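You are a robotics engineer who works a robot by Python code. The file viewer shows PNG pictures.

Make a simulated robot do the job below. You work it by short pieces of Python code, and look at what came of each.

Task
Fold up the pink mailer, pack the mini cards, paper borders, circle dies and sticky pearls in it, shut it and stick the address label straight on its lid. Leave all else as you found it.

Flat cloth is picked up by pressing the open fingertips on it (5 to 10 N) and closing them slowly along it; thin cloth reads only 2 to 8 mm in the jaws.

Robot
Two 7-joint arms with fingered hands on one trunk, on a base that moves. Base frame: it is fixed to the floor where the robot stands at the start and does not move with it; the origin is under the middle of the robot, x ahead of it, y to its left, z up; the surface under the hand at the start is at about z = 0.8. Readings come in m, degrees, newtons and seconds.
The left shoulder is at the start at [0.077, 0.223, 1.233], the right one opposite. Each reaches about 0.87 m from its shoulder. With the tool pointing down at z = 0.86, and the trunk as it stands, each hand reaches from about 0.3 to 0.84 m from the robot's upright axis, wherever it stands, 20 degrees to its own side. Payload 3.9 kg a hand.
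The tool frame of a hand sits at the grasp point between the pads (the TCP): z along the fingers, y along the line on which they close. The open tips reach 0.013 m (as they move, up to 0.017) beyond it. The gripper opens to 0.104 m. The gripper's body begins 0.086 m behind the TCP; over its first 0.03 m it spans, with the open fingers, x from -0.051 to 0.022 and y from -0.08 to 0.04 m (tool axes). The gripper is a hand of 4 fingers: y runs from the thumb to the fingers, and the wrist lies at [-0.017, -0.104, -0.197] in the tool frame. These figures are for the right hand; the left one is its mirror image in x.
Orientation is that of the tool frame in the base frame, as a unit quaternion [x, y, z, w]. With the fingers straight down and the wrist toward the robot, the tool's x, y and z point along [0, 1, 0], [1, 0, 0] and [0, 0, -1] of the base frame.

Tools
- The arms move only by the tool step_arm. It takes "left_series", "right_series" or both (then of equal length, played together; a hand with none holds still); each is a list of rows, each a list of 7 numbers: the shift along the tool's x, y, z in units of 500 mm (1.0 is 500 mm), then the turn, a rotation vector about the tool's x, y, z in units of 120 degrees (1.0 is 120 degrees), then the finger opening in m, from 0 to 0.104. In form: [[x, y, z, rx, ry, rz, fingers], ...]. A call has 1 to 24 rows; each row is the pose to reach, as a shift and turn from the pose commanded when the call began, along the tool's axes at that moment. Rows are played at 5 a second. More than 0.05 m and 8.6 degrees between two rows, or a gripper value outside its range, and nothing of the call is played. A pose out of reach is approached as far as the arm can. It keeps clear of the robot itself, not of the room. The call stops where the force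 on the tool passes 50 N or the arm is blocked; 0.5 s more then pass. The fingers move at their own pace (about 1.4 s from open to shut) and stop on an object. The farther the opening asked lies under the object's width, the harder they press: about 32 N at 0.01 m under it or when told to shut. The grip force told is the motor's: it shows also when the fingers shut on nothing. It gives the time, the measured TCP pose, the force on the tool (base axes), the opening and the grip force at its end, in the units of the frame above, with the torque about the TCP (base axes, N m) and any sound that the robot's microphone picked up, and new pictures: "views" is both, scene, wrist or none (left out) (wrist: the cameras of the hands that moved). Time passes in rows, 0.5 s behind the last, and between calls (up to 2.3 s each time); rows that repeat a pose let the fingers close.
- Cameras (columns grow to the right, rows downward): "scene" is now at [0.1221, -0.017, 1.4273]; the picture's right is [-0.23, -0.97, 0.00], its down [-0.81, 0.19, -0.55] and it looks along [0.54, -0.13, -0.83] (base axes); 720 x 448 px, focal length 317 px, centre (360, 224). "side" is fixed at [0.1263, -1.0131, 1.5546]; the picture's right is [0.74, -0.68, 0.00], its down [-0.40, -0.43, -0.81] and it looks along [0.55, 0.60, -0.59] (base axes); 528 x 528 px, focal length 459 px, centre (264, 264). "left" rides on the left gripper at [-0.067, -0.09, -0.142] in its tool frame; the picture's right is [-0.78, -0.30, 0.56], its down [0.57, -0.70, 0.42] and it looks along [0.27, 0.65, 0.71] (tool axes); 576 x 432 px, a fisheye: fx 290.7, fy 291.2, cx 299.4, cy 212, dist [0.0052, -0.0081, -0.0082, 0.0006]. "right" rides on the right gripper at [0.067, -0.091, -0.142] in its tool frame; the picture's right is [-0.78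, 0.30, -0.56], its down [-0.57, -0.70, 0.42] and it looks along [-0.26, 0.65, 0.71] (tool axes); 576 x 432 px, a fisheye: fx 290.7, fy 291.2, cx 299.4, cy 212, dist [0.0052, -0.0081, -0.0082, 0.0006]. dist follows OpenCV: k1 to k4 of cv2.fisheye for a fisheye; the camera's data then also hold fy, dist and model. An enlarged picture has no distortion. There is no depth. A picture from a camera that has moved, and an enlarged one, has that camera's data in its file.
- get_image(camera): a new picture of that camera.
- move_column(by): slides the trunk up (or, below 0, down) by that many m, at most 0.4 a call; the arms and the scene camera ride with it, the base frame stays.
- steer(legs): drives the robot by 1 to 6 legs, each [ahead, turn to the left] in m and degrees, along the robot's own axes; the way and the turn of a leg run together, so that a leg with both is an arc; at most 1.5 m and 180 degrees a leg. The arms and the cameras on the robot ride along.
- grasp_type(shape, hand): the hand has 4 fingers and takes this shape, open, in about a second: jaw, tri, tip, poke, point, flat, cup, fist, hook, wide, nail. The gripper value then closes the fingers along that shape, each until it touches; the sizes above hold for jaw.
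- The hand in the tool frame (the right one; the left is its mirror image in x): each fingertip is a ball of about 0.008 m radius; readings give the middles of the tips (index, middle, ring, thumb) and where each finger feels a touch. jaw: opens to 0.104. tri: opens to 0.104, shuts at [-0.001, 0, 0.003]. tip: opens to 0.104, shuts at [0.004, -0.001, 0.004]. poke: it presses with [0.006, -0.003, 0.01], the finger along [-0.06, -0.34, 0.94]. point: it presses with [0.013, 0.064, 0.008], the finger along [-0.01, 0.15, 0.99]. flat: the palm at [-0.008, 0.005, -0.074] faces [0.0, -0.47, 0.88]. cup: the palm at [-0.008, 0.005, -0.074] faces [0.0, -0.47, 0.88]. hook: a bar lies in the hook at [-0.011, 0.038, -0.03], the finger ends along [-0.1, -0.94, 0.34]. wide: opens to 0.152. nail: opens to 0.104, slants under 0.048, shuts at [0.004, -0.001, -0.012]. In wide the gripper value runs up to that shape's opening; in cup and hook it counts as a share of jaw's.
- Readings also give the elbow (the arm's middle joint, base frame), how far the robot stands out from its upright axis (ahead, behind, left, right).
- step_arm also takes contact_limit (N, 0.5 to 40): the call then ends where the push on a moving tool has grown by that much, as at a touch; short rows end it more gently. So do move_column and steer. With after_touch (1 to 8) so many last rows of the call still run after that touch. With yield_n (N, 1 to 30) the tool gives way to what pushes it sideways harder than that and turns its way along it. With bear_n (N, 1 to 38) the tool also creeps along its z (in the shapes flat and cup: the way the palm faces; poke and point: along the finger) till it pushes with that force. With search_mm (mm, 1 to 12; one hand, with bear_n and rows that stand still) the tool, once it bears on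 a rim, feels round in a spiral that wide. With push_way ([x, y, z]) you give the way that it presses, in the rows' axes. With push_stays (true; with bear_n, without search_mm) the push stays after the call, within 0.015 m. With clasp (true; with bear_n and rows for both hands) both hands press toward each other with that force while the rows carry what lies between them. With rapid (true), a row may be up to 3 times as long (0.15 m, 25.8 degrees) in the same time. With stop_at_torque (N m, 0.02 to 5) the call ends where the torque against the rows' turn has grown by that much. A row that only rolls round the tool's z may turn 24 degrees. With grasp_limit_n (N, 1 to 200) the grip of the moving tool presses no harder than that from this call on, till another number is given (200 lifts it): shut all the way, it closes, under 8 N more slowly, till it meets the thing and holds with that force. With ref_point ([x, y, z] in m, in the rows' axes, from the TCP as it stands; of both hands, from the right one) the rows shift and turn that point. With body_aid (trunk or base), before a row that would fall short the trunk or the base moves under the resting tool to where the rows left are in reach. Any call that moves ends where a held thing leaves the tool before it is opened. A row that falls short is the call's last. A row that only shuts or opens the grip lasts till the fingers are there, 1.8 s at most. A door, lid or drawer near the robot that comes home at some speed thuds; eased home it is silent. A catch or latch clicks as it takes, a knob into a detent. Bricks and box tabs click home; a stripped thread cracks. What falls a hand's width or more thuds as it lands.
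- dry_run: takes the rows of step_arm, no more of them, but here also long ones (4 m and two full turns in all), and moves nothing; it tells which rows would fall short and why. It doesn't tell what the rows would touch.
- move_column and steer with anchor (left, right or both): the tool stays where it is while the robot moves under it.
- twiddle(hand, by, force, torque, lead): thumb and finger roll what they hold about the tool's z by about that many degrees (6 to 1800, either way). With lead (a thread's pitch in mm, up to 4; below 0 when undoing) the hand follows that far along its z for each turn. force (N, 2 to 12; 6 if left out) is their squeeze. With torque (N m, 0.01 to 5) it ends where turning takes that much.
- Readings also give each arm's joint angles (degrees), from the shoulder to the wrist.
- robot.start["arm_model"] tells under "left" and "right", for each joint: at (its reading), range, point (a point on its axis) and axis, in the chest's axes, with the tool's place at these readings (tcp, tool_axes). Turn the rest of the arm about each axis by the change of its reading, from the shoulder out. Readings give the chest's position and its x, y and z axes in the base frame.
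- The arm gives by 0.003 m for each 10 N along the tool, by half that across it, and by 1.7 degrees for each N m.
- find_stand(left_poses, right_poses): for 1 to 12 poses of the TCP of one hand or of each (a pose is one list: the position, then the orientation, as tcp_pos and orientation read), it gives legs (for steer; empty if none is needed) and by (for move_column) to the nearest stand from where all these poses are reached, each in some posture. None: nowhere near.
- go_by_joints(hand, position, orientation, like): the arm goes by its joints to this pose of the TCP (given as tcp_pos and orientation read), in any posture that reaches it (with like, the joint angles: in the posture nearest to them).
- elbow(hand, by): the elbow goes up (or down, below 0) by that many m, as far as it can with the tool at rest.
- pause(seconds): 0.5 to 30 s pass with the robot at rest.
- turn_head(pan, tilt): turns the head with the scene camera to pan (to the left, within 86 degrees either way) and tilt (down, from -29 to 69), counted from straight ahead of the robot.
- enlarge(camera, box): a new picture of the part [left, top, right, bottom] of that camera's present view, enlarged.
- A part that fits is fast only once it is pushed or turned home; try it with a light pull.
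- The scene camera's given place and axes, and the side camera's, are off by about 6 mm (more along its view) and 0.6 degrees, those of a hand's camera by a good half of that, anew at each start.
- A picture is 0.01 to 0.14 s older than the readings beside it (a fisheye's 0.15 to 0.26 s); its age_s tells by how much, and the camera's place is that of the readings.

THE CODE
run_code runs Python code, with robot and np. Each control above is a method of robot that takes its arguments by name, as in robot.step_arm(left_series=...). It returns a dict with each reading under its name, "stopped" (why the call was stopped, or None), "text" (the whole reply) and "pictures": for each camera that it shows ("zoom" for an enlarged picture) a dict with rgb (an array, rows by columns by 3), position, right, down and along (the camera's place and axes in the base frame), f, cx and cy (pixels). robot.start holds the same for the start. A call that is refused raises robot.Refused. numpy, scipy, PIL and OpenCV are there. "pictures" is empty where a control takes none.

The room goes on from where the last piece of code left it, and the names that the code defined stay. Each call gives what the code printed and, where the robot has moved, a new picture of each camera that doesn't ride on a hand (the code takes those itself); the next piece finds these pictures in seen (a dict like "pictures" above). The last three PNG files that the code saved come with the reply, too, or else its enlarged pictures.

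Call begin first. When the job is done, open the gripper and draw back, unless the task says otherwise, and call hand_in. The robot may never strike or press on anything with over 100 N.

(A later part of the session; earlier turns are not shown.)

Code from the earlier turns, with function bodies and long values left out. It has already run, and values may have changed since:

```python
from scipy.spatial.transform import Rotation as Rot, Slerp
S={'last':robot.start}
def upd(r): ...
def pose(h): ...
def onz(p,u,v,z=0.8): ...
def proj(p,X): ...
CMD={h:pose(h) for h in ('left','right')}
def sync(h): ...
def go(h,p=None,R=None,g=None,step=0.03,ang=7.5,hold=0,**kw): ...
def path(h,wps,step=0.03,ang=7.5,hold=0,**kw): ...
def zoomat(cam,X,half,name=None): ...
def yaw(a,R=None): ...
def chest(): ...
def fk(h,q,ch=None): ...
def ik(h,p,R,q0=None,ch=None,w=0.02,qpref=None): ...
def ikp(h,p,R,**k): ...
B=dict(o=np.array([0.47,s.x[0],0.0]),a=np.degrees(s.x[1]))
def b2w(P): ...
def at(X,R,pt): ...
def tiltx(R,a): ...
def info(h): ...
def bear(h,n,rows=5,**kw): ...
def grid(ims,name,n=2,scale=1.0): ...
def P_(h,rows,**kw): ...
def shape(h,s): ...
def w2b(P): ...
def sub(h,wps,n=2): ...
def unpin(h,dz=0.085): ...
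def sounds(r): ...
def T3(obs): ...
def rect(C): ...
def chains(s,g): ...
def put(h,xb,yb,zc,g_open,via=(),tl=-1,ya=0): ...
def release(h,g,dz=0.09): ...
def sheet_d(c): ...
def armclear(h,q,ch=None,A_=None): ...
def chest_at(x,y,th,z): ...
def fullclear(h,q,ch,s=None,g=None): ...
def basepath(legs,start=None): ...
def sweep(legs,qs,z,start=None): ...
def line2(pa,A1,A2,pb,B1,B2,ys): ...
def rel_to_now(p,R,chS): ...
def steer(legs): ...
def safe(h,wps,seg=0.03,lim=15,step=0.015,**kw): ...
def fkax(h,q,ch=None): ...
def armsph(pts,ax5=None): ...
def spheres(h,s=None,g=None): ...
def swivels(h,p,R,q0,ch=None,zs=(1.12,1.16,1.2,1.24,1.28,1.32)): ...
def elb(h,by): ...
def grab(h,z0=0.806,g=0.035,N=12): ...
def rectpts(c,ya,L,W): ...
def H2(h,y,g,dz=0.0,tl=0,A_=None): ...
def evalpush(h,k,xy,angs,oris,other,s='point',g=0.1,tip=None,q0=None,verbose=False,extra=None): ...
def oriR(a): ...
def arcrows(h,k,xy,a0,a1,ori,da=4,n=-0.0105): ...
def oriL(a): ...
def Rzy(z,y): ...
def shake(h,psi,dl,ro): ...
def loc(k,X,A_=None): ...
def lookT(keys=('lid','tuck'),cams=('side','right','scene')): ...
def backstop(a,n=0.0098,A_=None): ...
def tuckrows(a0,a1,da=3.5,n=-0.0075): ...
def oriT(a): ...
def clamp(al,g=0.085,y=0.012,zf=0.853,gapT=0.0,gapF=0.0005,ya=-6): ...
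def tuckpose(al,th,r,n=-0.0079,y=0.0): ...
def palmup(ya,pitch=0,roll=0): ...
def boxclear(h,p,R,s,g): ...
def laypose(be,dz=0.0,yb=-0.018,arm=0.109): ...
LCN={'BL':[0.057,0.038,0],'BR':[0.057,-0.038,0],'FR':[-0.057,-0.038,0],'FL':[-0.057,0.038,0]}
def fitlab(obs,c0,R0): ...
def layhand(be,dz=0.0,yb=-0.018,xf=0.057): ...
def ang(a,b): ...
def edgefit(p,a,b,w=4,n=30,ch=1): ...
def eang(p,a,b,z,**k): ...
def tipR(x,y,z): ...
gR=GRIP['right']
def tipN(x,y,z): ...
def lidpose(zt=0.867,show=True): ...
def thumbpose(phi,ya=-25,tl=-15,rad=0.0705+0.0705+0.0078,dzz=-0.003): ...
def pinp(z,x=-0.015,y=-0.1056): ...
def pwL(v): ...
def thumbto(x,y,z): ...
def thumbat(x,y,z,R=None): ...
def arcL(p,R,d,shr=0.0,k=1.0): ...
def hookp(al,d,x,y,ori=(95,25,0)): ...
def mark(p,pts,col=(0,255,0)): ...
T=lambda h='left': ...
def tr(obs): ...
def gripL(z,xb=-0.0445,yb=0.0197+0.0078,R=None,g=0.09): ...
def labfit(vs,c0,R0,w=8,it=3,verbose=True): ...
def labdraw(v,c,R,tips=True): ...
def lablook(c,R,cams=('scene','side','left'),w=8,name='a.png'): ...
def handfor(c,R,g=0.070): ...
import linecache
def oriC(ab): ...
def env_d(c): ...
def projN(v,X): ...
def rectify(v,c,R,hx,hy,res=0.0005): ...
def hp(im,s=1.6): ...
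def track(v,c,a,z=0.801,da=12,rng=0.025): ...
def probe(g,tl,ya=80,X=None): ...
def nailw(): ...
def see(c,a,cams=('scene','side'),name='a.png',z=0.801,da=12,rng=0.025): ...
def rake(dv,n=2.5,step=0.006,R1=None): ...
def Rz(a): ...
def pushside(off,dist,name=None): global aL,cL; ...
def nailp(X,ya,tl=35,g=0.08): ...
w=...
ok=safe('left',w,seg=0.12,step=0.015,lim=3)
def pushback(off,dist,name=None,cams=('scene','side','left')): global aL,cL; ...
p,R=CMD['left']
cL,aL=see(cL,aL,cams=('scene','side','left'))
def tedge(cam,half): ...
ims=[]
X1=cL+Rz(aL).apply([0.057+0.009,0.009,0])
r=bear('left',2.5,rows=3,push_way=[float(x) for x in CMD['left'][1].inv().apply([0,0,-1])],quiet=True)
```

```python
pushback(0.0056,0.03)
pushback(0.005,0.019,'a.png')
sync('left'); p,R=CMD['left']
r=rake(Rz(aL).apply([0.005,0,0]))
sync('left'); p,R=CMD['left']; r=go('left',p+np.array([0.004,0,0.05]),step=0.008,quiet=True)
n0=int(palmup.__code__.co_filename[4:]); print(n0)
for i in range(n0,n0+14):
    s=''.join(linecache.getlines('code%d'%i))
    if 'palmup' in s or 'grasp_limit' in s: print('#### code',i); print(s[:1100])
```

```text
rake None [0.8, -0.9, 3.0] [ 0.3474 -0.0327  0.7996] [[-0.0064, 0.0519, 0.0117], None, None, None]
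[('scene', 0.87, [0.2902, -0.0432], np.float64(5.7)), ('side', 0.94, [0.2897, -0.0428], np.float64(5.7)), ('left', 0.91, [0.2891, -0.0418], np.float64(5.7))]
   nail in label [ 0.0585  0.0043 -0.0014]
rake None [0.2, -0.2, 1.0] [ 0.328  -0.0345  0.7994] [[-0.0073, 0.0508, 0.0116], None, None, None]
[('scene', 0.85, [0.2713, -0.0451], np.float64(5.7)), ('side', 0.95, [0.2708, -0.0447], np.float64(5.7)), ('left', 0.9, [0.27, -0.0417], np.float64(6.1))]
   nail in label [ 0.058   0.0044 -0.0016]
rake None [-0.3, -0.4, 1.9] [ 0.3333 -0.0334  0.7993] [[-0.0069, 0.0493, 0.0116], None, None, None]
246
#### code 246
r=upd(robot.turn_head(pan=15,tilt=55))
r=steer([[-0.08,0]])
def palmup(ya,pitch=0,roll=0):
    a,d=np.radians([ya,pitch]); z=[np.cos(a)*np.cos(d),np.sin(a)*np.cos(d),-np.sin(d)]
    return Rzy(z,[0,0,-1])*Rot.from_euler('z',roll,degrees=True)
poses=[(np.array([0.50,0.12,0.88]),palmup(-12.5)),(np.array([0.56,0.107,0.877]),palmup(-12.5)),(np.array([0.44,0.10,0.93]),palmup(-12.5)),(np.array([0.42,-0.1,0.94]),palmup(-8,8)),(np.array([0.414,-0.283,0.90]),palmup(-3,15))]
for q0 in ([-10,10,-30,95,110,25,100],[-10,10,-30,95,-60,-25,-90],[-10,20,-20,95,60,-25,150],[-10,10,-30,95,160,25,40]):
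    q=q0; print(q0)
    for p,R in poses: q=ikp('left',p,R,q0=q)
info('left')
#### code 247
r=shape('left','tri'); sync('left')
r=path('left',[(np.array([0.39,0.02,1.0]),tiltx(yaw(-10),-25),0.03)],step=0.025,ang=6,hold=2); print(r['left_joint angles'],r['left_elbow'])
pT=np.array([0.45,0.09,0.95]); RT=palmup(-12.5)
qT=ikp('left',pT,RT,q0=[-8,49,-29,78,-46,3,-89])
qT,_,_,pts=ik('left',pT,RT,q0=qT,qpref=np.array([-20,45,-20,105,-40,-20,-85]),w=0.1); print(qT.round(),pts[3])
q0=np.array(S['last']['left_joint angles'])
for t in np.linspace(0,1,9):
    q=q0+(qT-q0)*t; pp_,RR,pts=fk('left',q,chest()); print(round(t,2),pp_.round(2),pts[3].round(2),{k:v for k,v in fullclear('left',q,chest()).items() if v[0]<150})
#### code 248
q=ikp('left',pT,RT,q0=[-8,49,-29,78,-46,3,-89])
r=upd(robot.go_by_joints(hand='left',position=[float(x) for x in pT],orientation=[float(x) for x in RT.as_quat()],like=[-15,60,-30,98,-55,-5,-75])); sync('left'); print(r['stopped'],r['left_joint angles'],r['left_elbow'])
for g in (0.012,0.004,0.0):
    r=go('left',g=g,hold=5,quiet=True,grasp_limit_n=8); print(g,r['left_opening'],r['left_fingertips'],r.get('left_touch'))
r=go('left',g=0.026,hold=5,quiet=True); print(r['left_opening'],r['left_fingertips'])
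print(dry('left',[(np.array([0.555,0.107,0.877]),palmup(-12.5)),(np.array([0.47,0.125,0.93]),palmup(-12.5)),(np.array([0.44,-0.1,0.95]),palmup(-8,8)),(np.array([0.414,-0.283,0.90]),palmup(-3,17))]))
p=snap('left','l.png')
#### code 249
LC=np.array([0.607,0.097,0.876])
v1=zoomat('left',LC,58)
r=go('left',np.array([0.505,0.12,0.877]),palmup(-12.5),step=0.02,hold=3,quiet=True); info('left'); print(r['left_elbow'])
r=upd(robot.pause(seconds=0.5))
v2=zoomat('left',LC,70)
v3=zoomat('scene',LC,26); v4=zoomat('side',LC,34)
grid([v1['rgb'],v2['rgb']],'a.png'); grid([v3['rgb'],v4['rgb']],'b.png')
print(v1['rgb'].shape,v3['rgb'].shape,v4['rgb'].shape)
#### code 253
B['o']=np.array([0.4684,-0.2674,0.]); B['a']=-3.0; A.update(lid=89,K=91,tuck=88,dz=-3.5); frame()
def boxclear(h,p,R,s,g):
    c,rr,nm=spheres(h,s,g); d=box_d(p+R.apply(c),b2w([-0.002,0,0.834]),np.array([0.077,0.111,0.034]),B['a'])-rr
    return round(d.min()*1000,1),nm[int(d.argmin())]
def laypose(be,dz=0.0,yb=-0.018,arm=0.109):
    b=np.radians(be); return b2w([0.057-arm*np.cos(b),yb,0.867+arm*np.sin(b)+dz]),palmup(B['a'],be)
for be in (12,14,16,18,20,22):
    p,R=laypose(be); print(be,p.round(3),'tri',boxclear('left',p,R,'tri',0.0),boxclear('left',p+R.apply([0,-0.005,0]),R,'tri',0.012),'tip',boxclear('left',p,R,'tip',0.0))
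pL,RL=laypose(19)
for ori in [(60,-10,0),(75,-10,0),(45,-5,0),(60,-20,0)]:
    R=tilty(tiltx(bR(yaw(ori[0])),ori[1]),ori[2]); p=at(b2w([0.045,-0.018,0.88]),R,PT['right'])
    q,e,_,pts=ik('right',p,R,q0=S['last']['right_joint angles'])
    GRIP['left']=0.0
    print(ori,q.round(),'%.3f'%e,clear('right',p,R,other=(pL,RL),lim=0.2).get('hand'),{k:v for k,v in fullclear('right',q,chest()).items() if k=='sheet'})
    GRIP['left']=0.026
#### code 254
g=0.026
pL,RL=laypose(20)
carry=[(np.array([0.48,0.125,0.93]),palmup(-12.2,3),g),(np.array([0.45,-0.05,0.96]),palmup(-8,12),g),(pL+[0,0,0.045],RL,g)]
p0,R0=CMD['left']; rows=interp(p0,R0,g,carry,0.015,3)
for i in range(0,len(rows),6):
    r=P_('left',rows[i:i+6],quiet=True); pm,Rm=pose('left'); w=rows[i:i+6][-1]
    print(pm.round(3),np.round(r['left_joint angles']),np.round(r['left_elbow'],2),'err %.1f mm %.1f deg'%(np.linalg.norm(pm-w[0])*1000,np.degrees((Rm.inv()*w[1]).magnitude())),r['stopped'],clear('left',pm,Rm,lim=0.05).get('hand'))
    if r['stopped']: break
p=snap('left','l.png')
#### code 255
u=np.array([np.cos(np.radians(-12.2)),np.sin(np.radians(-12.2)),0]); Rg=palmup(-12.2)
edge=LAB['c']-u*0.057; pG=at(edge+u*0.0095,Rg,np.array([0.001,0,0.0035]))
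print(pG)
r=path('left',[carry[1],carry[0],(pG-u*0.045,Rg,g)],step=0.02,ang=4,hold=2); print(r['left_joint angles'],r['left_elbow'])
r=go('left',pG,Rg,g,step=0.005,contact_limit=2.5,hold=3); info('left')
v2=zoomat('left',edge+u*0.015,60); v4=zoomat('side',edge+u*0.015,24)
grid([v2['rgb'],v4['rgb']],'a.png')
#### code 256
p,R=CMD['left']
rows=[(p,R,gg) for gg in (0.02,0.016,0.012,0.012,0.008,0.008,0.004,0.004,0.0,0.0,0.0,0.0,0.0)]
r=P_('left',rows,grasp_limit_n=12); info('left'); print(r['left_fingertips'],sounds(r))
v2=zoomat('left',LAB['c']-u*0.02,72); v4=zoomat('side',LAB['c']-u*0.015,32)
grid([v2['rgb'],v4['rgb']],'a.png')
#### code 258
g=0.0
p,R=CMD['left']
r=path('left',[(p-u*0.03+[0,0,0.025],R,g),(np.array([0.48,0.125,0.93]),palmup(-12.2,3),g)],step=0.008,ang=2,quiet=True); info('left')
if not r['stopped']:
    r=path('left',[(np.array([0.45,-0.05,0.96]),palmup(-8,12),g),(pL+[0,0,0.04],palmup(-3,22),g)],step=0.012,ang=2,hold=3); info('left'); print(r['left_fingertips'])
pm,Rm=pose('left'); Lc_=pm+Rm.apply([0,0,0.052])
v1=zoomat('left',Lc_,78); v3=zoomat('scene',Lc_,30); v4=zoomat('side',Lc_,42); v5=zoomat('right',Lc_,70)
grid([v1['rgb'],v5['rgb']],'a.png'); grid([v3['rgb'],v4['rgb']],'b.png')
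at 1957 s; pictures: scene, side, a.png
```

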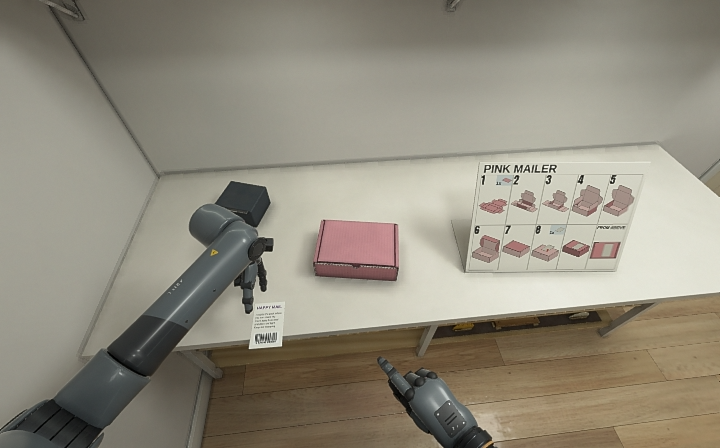

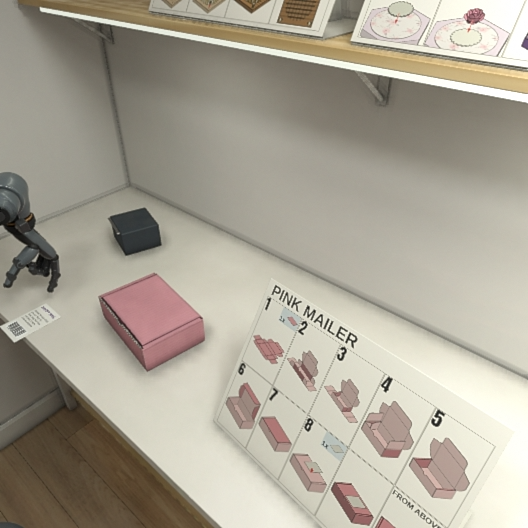

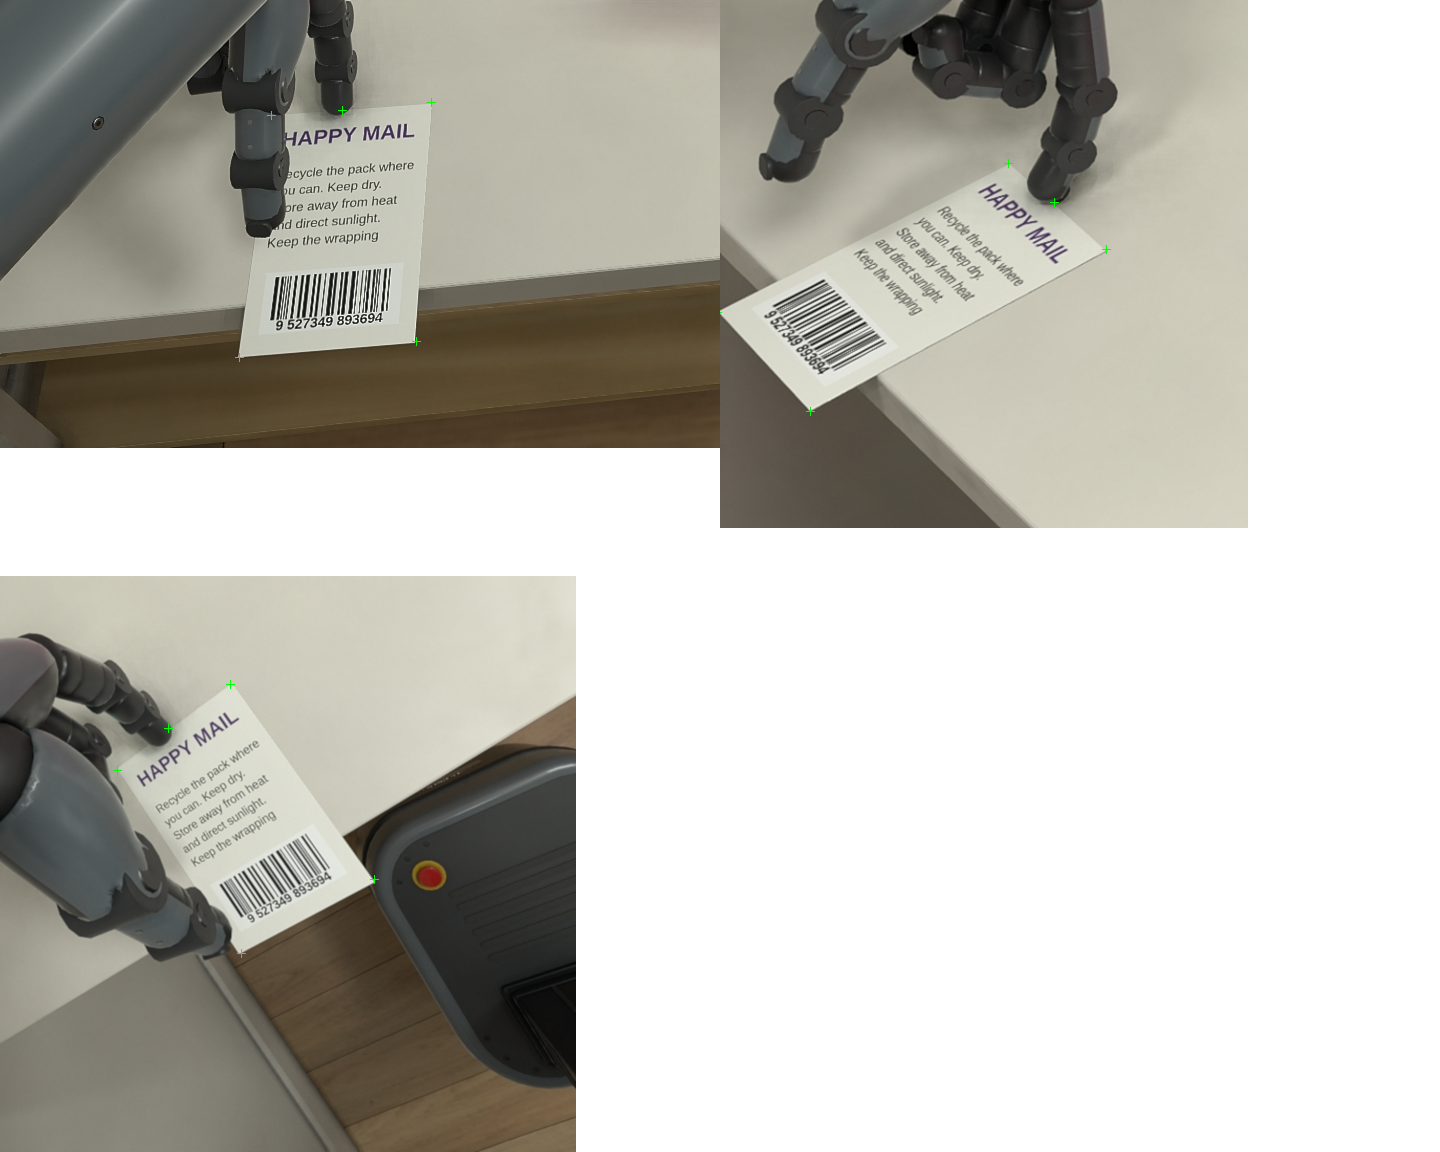

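```python
cL=np.array([0.2707,-0.0437,0.8003]); aL=5.8
_env1=env_d
def env_d(c):
    D=_env1(c); D['table']=np.sqrt(np.maximum(c[:,2]-0.8,0)**2+np.maximum(0.2325-0.113*c[:,1]-c[:,0],0)**2); return D
u=Rz(aL).apply([1,0,0]); Rg=palmup(aL); edge=cL-u*0.057; pG=at(edge+u*0.0085,Rg,np.array([0.001,0,0.0035]))
for bx,by,cz in [(-0.33,-0.268,1.35),(-0.33,-0.268,1.28),(-0.40,-0.268,1.28)]:
    ch=chest_at(bx,by,0.6,cz); q=[-15,60,-30,98,-55,-5,-75]; print('--',bx,cz)
    for p,R in [(pG-u*0.07+[0,0,0.12],Rg),(pG-u*0.05,Rg),(pG,Rg),(pG+[0.03,0,0.1],palmup(3,10))]:
        q=ikp('left',p,R,q0=q,ch=ch); print('      ',{k:v for k,v in fullclear('left',q,ch,'tri',0.026).items() if v[0]<100})
print('lay')
for bx,cz in [(-0.042,1.357),(-0.12,1.357),(-0.12,1.42)]:
    ch=chest_at(bx,-0.265,0.6,cz); q=[-15,60,-30,98,-55,-5,-75]; print('--',bx,cz)
    for z,pt in [(0.905,20),(0.885,35),(0.88,50),(0.88,65)]:
        q=ikp('left',b2w([-0.05,-0.018,z]),palmup(B['a'],pt),q0=q,ch=ch)
```

```text
-- -0.33 1.35
left q [ -8.  43. -51. 108. -38. -51. -92.] err 0.000 0.0 margin 36 elbow [-0.286  0.134  1.122] wrist [-0.045 -0.092  1.025]
       {}
left q [  1.  34. -57.  77. -52. -40. -70.] err 0.000 0.0 margin 57 elbow [-0.242  0.096  1.096] wrist [-0.025 -0.09   0.905]
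       {'table': (57, 'mtip')}
left q [  8.  32. -59.  70. -48. -37. -70.] err 0.000 0.0 margin 55 elbow [-0.203  0.086  1.097] wrist [ 0.025 -0.085  0.905]
       {'table': (6, 'mtip')}
left q [  12.   43.  -54.   98.   -8.  -50. -106.] err 0.000 0.0 margin 46 elbow [-0.189  0.132  1.13 ] wrist [ 0.075 -0.074  1.037]
       {'table': (57, 'm1')}
-- -0.33 1.28
left q [ -6.  49. -50. 122. -30. -60. -98.] err 0.000 0.0 margin 22 elbow [-0.277  0.159  1.073] wrist [-0.045 -0.092  1.025]
       {}
left q [  2.  43. -60.  95. -40. -49. -80.] err 0.000 0.0 margin 49 elbow [-0.241  0.134  1.051] wrist [-0.025 -0.09   0.905]
       {'table': (57, 'mtip')}
left q [  9.  42. -61.  89. -34. -46. -80.] err 0.000 0.0 margin 55 elbow [-0.202  0.128  1.053] wrist [ 0.025 -0.085  0.905]
       {'table': (6, 'mtip')}
left q [  19.   54.  -59.  111.    0.  -58. -101.] err 0.000 0.0 margin 33 elbow [-0.161  0.171  1.11 ] wrist [ 0.075 -0.074  1.037]
       {'table': (57, 'm1')}
-- -0.4 1.28
left q [ 11.  52. -58. 114. -20. -60. -93.] err 0.000 0.0 margin 30 elbow [-0.267  0.166  1.089] wrist [-0.045 -0.092  1.025]
       {}
left q [ 14.  41. -63.  86. -32. -46. -79.] err 0.000 0.0 margin 58 elbow [-0.251  0.122  1.055] wrist [-0.025 -0.09   0.905]
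       {'table': (57, 'mtip')}
left q [ 20.  38. -64.  78. -27. -42. -80.] err 0.000 0.0 margin 61 elbow [-0.218  0.107  1.058] wrist [ 0.025 -0.085  0.905]
       {'table': (6, 'mtip')}
left q [  31.   50.  -63.   99.    8.  -54. -103.] err 0.000 0.0 margin 45 elbow [-0.179  0.15   1.12 ] wrist [ 0.075 -0.074  1.037]
       {'table': (57, 'm1')}
lay
-- -0.042 1.357
left q [   8.   14.  -65.   99.  -17.  -75. -112.] err 0.000 0.0 margin 37 elbow [0.082 0.003 1.075] wrist [ 0.272 -0.286  1.07 ]
left q [  20.   17.  -67.   98.    8.  -83. -112.] err 0.000 0.0 margin 32 elbow [0.141 0.01  1.094] wrist [ 0.32  -0.289  1.083]
left q [  32.   18.  -67.   95.   33.  -88. -111.] err 0.000 0.0 margin 27 elbow [0.198 0.009 1.124] wrist [ 0.375 -0.292  1.098]
left q [  51.   21.  -77.   88.   66.  -83. -109.] err 0.000 0.0 margin 32 elbow [0.272 0.004 1.194] wrist [ 0.433 -0.296  1.102]
-- -0.12 1.357
left q [  21.   14.  -63.   89.   -6.  -71. -112.] err 0.000 0.0 margin 37 elbow [ 0.07  -0.005  1.094] wrist [ 0.272 -0.286  1.07 ]
left q [  33.   16.  -67.   86.   20.  -77. -112.] err 0.000 0.0 margin 38 elbow [ 0.126 -0.002  1.126] wrist [ 0.32  -0.289  1.083]
left q [  46.   17.  -71.   80.   46.  -79. -114.] err 0.000 0.0 margin 36 elbow [ 0.177 -0.011  1.169] wrist [ 0.375 -0.292  1.098]
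left q [  61.   14.  -80.   66.   77.  -79. -121.] err 0.000 0.0 margin 36 elbow [ 0.22  -0.043  1.227] wrist [ 0.433 -0.296  1.102]
-- -0.12 1.42
left q [  22.   11.  -67.   76.   -8.  -61. -107.] err 0.000 0.0 margin 34 elbow [ 0.071 -0.017  1.156] wrist [ 0.272 -0.286  1.07 ]
left q [  33.   13.  -72.   74.   19.  -66. -110.] err 0.000 0.0 margin 36 elbow [ 0.123 -0.019  1.185] wrist [ 0.32  -0.289  1.083]
left q [  48.   13.  -80.   68.   50.  -68. -114.] err 0.000 0.0 margin 36 elbow [ 0.179 -0.033  1.233] wrist [ 0.375 -0.292  1.098]
left q [  59.    5.  -85.   49.   79.  -71. -128.] err 0.000 0.0 margin 28 elbow [ 0.205 -0.085  1.271] wrist [ 0.433 -0.296  1.102]
at 1957 s; pictures: none, as the robot has not moved
```

```python
ok=safe('left',[(np.array([0.29,-0.02,1.02]),tiltx(yaw(-5),-10),0.08)],seg=0.15,step=0.02)
r=shape('left','tri'); sync('left')
r=go('left',g=0.03,hold=4,quiet=True)
p,R=CMD['right']; print(p)
ok=safe('right',[(p+np.array([0.05,-0.12,0.06]),R,gR)],seg=0.15,step=0.02)
r=steer([(-0.21,0)])
r=upd(robot.move_column(by=-0.05)); sync('left'); sync('right'); print(r['stopped'],r['chest position'],r['left_tcp_pos'],r['left_joint angles'])
pT=pG-u*0.08+[0,0.03,0.15]; RT=palmup(0)
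qT=ikp('left',pT,RT,q0=[5,50,-50,112,-30,-55,-93])
q0=np.array(S['last']['left_joint angles'])
for t in np.linspace(0,1,7):
    q=q0+(qT-q0)*t; pp_,RR,pts=fk('left',q,chest()); print(round(t,2),pp_.round(2),pts[3].round(2),{k:v for k,v in fullclear('left',q,chest()).items() if v[0]<150})
```

```text
[ 0.295 -0.022  0.963] [ -4.  37. -22. 124.  18. -78.  34.] [-0.1   0.13  1.11] {}
[ 0.29  -0.021  1.02 ] [-18.  39. -18. 136.   7. -61.  32.] [-0.16  0.14  1.12] {}
left tri 0.0924 [[-0.0124, 0.0584, 0.0025], [0.0107, 0.0564, 0.004], [0.0299, -0.0074, -0.0538], [0.0007, -0.0599, 0.0008]]
[ 0.1137 -0.3516  0.9059]
[ 0.163 -0.472  0.968] [  -8.   92.  -58.  119. -112.  -42.  162.] [-0.09 -0.77  1.34] {}
None [-0.3756, -0.2659, 0.3] [-0.3741, -0.2648, 1.3505] {}
None [-0.3778, -0.2645, 1.3005] [0.0805, -0.0231, 0.9702] [-17.5, 38.9, -17.4, 135.9, 7.4, -61.0, 32.1]
left q [  8.  66. -59. 121. -22. -52. -88.] err 0.000 0.0 margin 23 elbow [-0.266  0.211  1.162] wrist [-0.057 -0.043  1.055]
0.0 [ 0.08 -0.02  0.97] [-0.37  0.13  1.07] {'lwall': (127, 'upper1.0')}
0.17 [ 0.09 -0.02  0.96] [-0.35  0.15  1.08] {'lwall': (113, 'upper1.0')}
0.33 [ 0.1  -0.02  0.95] [-0.33  0.16  1.09] {'lwall': (101, 'upper1.0')}
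0.5 [ 0.11 -0.02  0.95] [-0.31  0.18  1.11] {'lwall': (89, 'upper1.0')}
0.67 [ 0.13 -0.02  0.95] [-0.29  0.19  1.12] {'lwall': (78, 'upper1.0')}
0.83 [ 0.13 -0.02  0.95] [-0.28  0.2   1.14] {'lwall': (69, 'upper1.0')}
1.0 [ 0.14 -0.03  0.95] [-0.27  0.21  1.16] {'lwall': (60, 'upper1.0'), 'table': (145, 'm2')}
at 1969 s; pictures: scene, side
```

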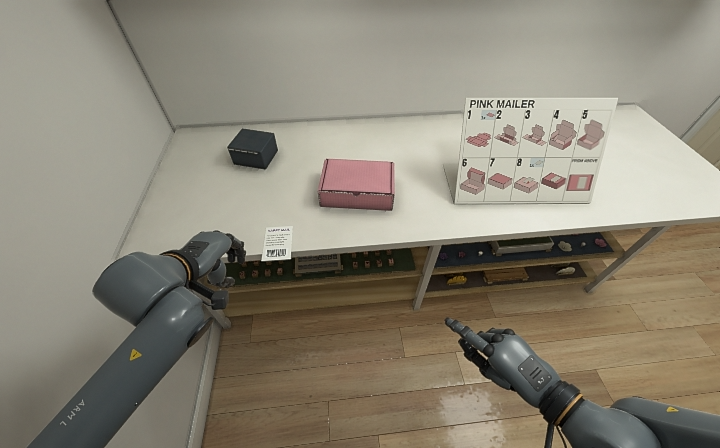

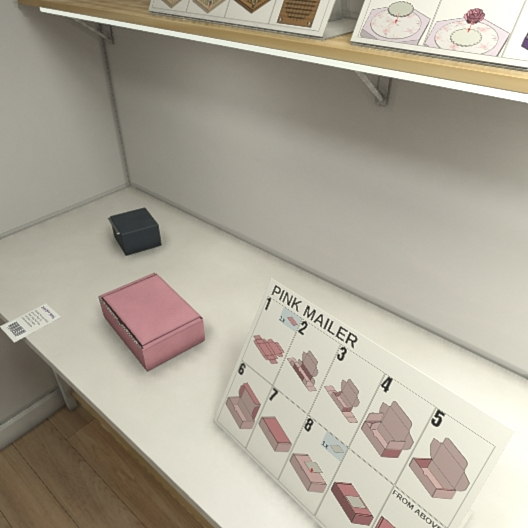

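```python
pT=np.array([0.12,-0.08,0.92]); RT=palmup(3)
qT,e,a,pts=ik('left',pT,RT,q0=[0,45,-50,112,-30,-55,-93],qpref=np.array([0,35,-50,110,-30,-55,-90]),w=0.1); print(qT.round(),e,pts[3].round(3),{k:v for k,v in fullclear('left',qT,chest()).items() if v[0]<150})
r=upd(robot.go_by_joints(hand='left',position=[float(x) for x in pT],orientation=[float(x) for x in RT.as_quat()],like=[float(x) for x in qT])); sync('left'); print(r['stopped'],r['left_joint angles'],r['left_elbow'])
r=go('left',g=0.026,hold=5,quiet=True); print(r['left_opening'],r['left_fingertips'])
ok=safe('left',[(pG-u*0.07+[0,0,0.02],Rg,0.026),(pG-u*0.045,Rg,0.026)],seg=0.08,step=0.015)
r=upd(robot.pause(seconds=0.5)); info('left')
v1=zoomat('left',edge+u*0.02,80); v2=zoomat('scene',edge,40); v3=zoomat('right',edge,60); v4=zoomat('side',edge+u*0.03,40)
LP=[cL+Rz(aL).apply(LCN[j]) for j in LCN]
grid([mark(v,LP+T()) for v in (v1,v2,v3,v4)],'a.png')
```

```text
[ -2.  44. -53. 116. -31. -58. -99.] 9.458031331903695e-06 [-0.306  0.144  1.076] {'lwall': (122, 'upper1.0'), 'table': (144, 'mtip')}
None [-1.3, 45.5, -54.2, 115.7, -30.3, -57.9, -97.7] [-0.3016, 0.1492, 1.079]
0.0241 [[-0.0084, 0.0212, 0.0047], [0.0108, 0.0209, 0.0045], [0.0299, -0.0074, -0.0538], [0.0001, -0.0218, 0.0031]]
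[ 0.138 -0.065  0.857] [ -0.  41. -54. 101. -36. -50. -91.] [-0.29  0.13  1.07] {}
[ 0.165 -0.054  0.806] [  4.  35. -54.  86. -39. -43. -85.] [-0.28  0.11  1.05] {}
[ 0.174 -0.054  0.8  ] [  5.  34. -54.  83. -39. -42. -84.] [-0.27  0.1   1.05] {}
left tcp [ 0.1743 -0.0536  0.7997] F [-0.1, 0.0, -0.9] mean [0.11, 0.19, -0.39] open 0.0241 touch None
   tips w [[0.1781, -0.0448, 0.7785], [0.1798, -0.0639, 0.7788], [0.1238, -0.0887, 0.8072], [0.1774, -0.0534, 0.8215]] q [5.1, 34.3, -54.3, 83.1, -39.1, -42.0, -84.3]
at 1977 s; pictures: scene, side, a.png
```

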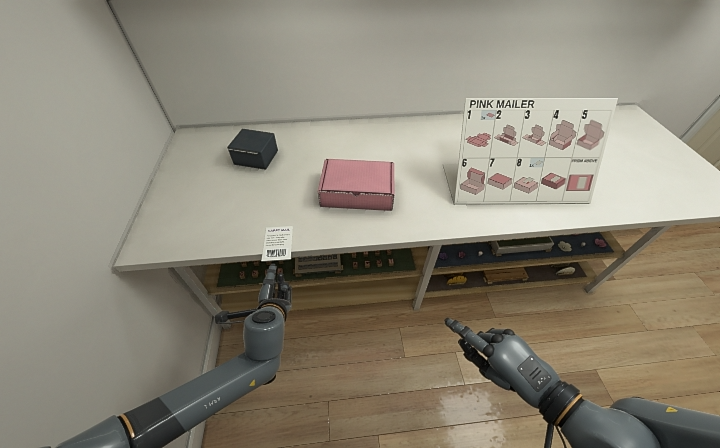

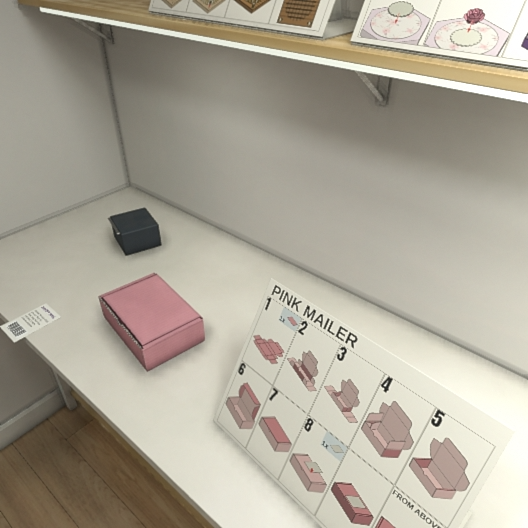

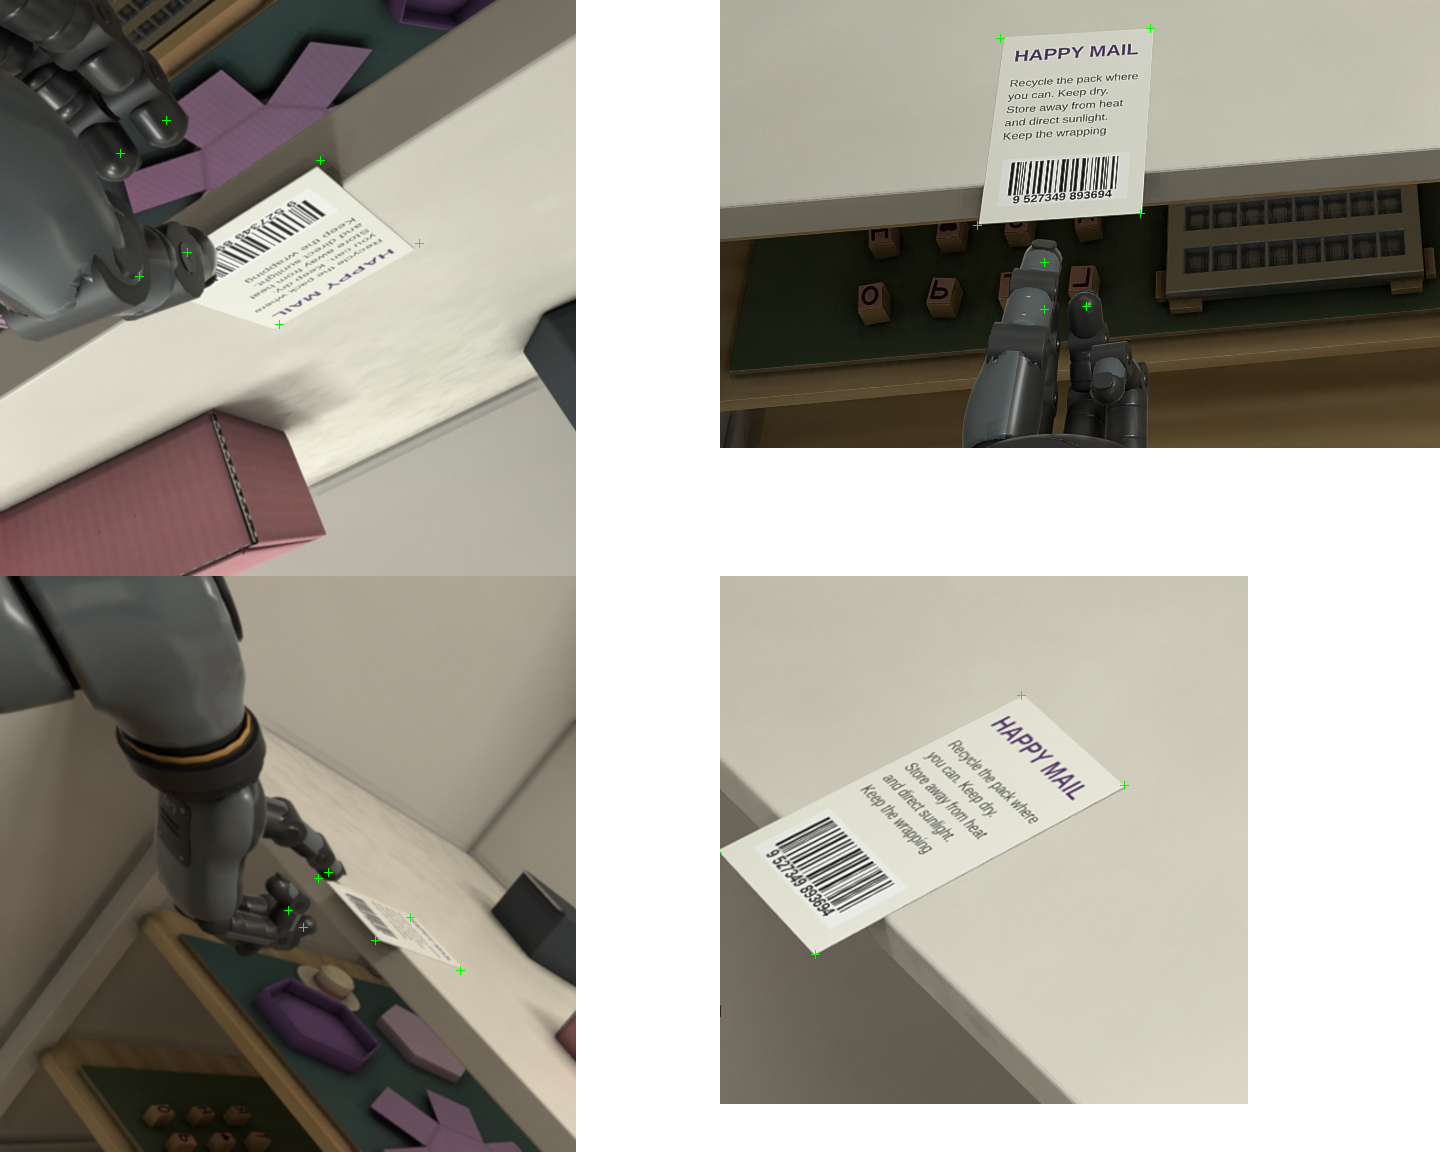

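```python
print('FL',onz(v1,317,167,0.8003),LP[3],tr([(v1,317,167),(v2,259,223),(v4,2,275)]))
print('BL',onz(v1,414,244,0.8003),LP[0],tr([(v1,414,244),(v2,283,38),(v4,302,120)]))
r=go('left',pG+u*0.001+[0,-0.001,0.0007],Rg,0.026,step=0.005,contact_limit=2.5,hold=3); info('left')
r=upd(robot.pause(seconds=0.5))
v1=zoomat('left',edge+u*0.012,60); v2=zoomat('scene',edge,26); v3=zoomat('right',edge,36); v4=zoomat('side',edge+u*0.02,24)
print([Rz(aL).inv().apply(t-cL).round(4).tolist() for t in T()])
grid([mark(v,LP+T()) for v in (v1,v2,v3,v4)],'a.png')
```

```text
FL [ 0.2132 -0.0139  0.8003] [ 0.2102 -0.0117  0.8003] [ 0.2113 -0.0133  0.8011]
BL [ 0.3213 -0.0021  0.8003] [ 0.3236 -0.0001  0.8003] [ 0.3234 -0.0018  0.8002]
t 1980.1 stopped: None
  left p [0.2196, -0.0493, 0.7997] q [0.525, -0.476, 0.473, -0.523] F [-0.3, -0.1, -0.5] open 0.0241 grip 0.0
left tcp [ 0.2196 -0.0493  0.7997] F [-0.3, -0.1, -0.5] mean [0.26, -0.2, -0.08] open 0.0241 touch None
   tips w [[0.2233, -0.0405, 0.7785], [0.225, -0.0596, 0.7788], [0.1691, -0.0844, 0.8073], [0.2228, -0.0491, 0.8215]] q [11.3, 31.8, -54.0, 75.8, -34.9, -39.1, -85.8]
[[-0.0467, 0.0079, -0.0217], [-0.0469, -0.0113, -0.0214], [-0.0481, -0.0006, 0.0213]]
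at 1981 s; pictures: scene, side, a.png
```

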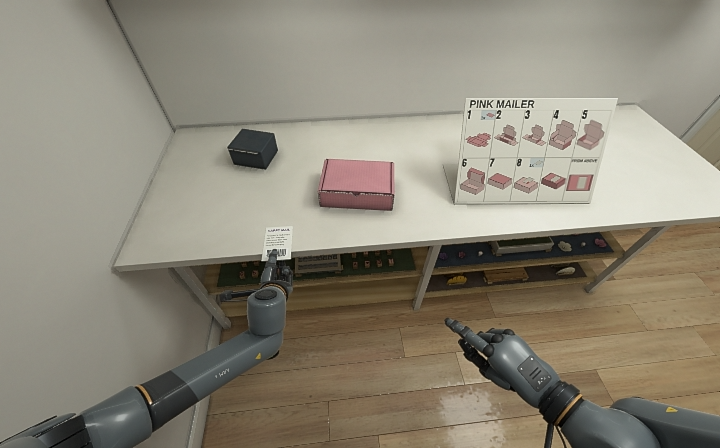

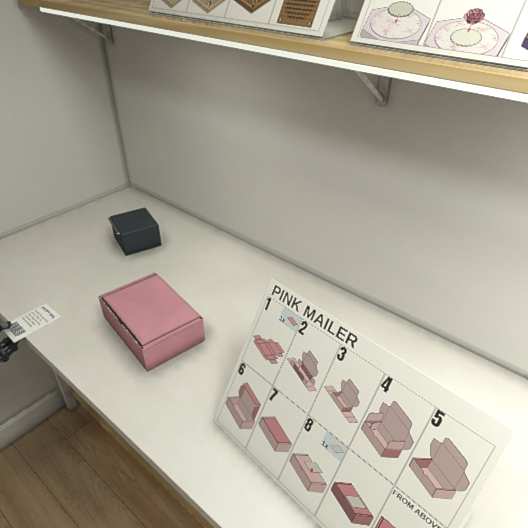

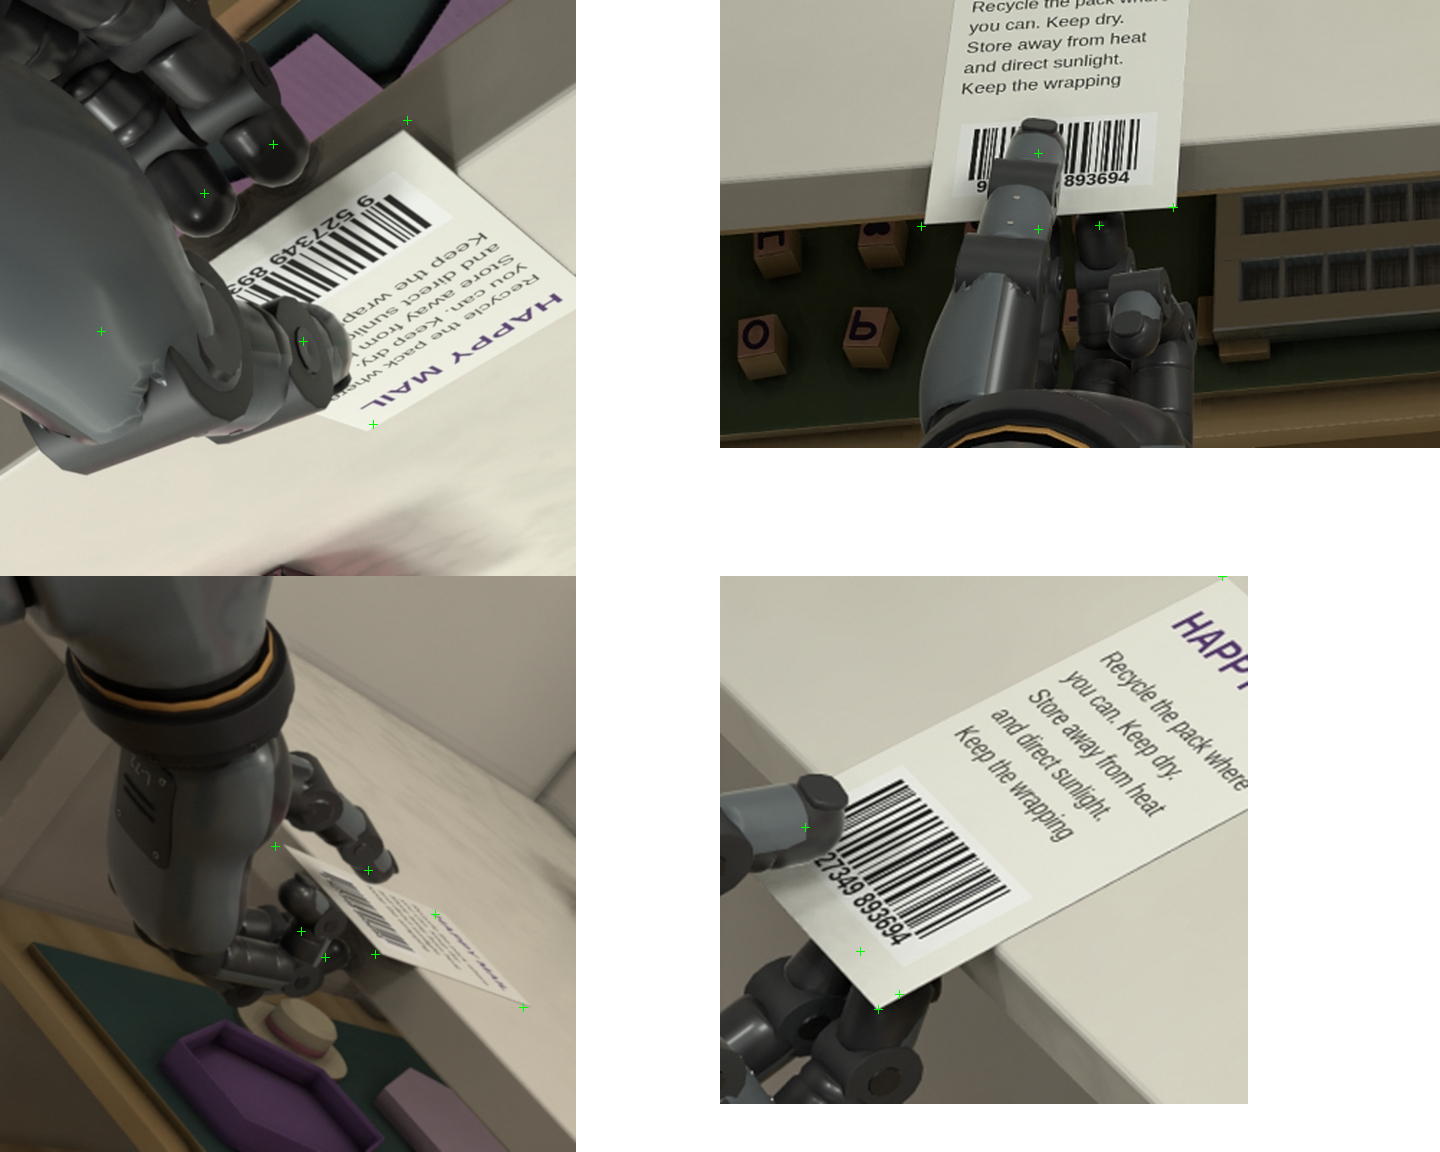

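```python
p,R=CMD['left']
rows=[(p,R,gg) for gg in (0.02,0.016,0.012,0.012,0.008,0.008,0.004,0.004,0.0,0.0,0.0,0.0,0.0)]
r=P_('left',rows,grasp_limit_n=12); info('left'); print(r['left_fingertips'],sounds(r))
v1=zoomat('left',edge+u*0.03,75); v2=zoomat('scene',edge+u*0.04,30); v3=zoomat('right',edge+u*0.03,40); v4=zoomat('side',edge+u*0.04,32)
grid([mark(v,LP+T()) for v in (v1,v2,v3,v4)],'a.png')
```

```text
t 1985.0 stopped: None
  left p [0.2197, -0.0494, 0.7997] q [0.525, -0.476, 0.474, -0.523] F [1.0, 0.0, 0.4] open 0.0 grip 11.5
left tcp [ 0.2197 -0.0494  0.7997] F [1.0, 0.0, 0.4] mean [-0.02, 0.01, -0.03] open 0.0 touch [[-0.0072, -0.0008, 0.004], [0.01, -0.0011, 0.003], None, [0.0004, -0.0017, 0.0033]]
   tips w [[0.2229, -0.0424, 0.7945], [0.2238, -0.06, 0.795], [0.162, -0.0851, 0.8071], [0.2223, -0.0499, 0.807]] q [11.3, 31.8, -54.0, 75.8, -34.9, -39.1, -85.8]
[[-0.0067, 0.0052, 0.0039], [0.011, 0.0047, 0.0031], [0.0299, -0.0072, -0.0609], [0.0007, -0.0073, 0.0025]] {}
at 1985 s; pictures: scene, side, a.png
```

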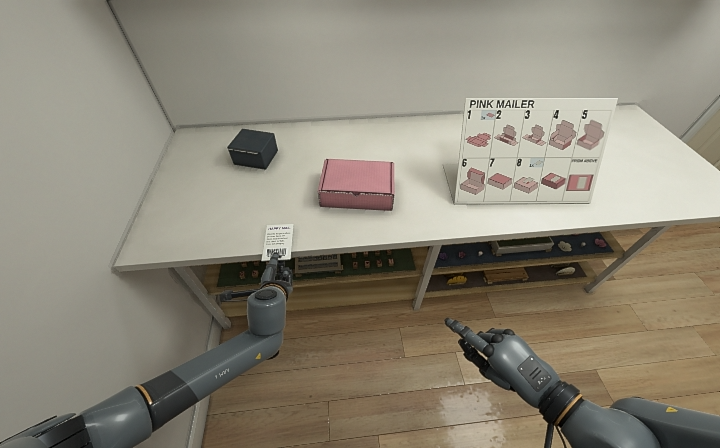

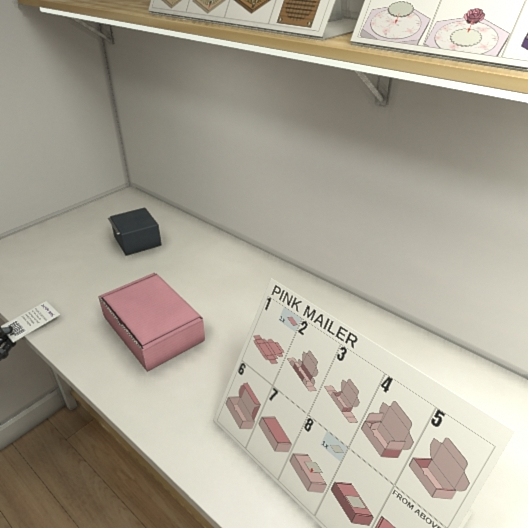

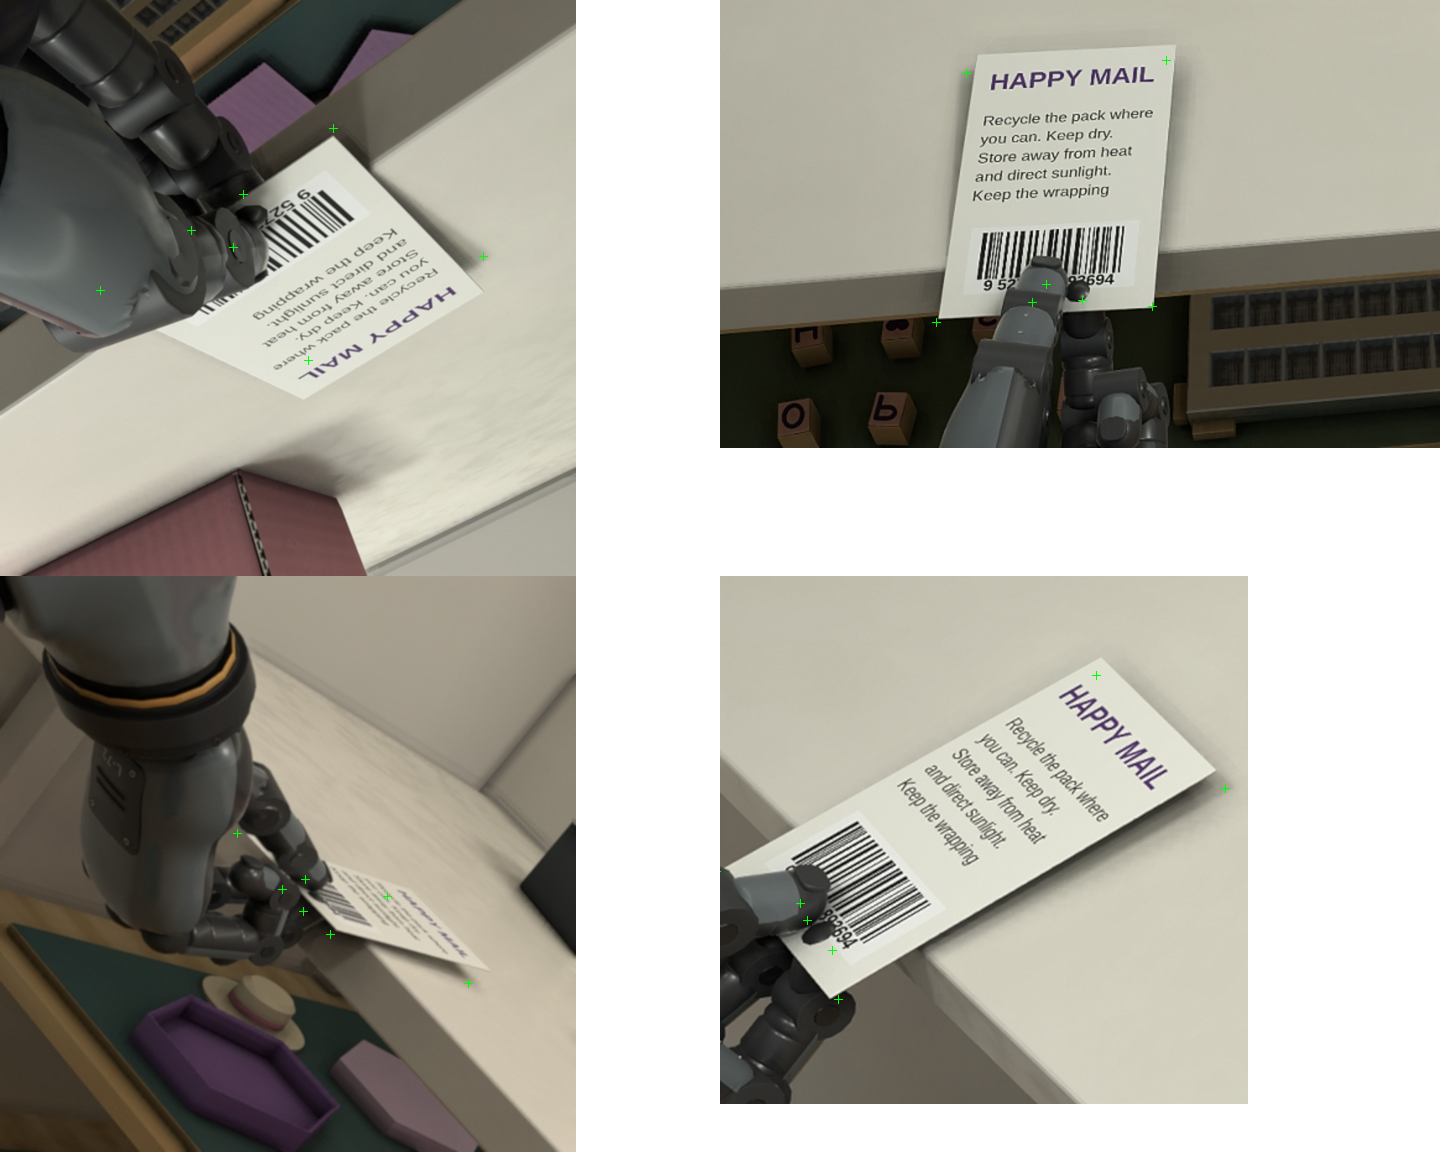

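```python
p,R=CMD['left']
r=path('left',[(p+[0,0,0.06],R,0.0),(p+[0.02,0,0.10],palmup(3,6),0.0),(np.array([0.27,-0.10,0.93]),palmup(0,12),0.0)],step=0.008,ang=2,hold=2); info('left')
ph,Rh=pose('left')
Rl0=Rh*(Rg.inv()*Rz(aL)*Rot.from_euler('y',-5,degrees=True)); c0=ph+Rl0.apply([0.0512,0,0])+Rh.apply([0,-0.001,0])
cH,RH=lablook(c0,Rl0,cams=('scene','side','left','right'),w=12)
```

```text
t 1990.3 stopped: None
  left p [0.2696, -0.1008, 0.9297] q [0.55, -0.548, 0.446, -0.444] F [0.2, 0.0, 0.9] open 0.0 grip 12.2
left tcp [ 0.2696 -0.1008  0.9297] F [0.2, 0.0, 0.9] mean [0.01, 0.33, 0.05] open 0.0 touch [[-0.0073, -0.0004, 0.003], [0.0111, -0.0009, 0.0031], None, [-0.0004, -0.0012, 0.003]]
   tips w [[0.273, -0.0936, 0.9242], [0.2725, -0.1115, 0.924], [0.2067, -0.1309, 0.9473], [0.2736, -0.1015, 0.9363]] q [26.8, 39.4, -54.1, 98.7, 8.0, -60.8, -114.8]
n 231 med 0.25 c(b) [-0.1616  0.1512  0.9266] ypr(b) [ 2.31  6.11 -2.27]
   in hand [ 0.0018 -0.0075  0.0508] tips in label [[-0.0475, 0.0083, -0.0071], [-0.0477, -0.0096, -0.008], [-0.0481, 0.0, 0.0047]]
at 1990 s; pictures: scene, side, a.png
```

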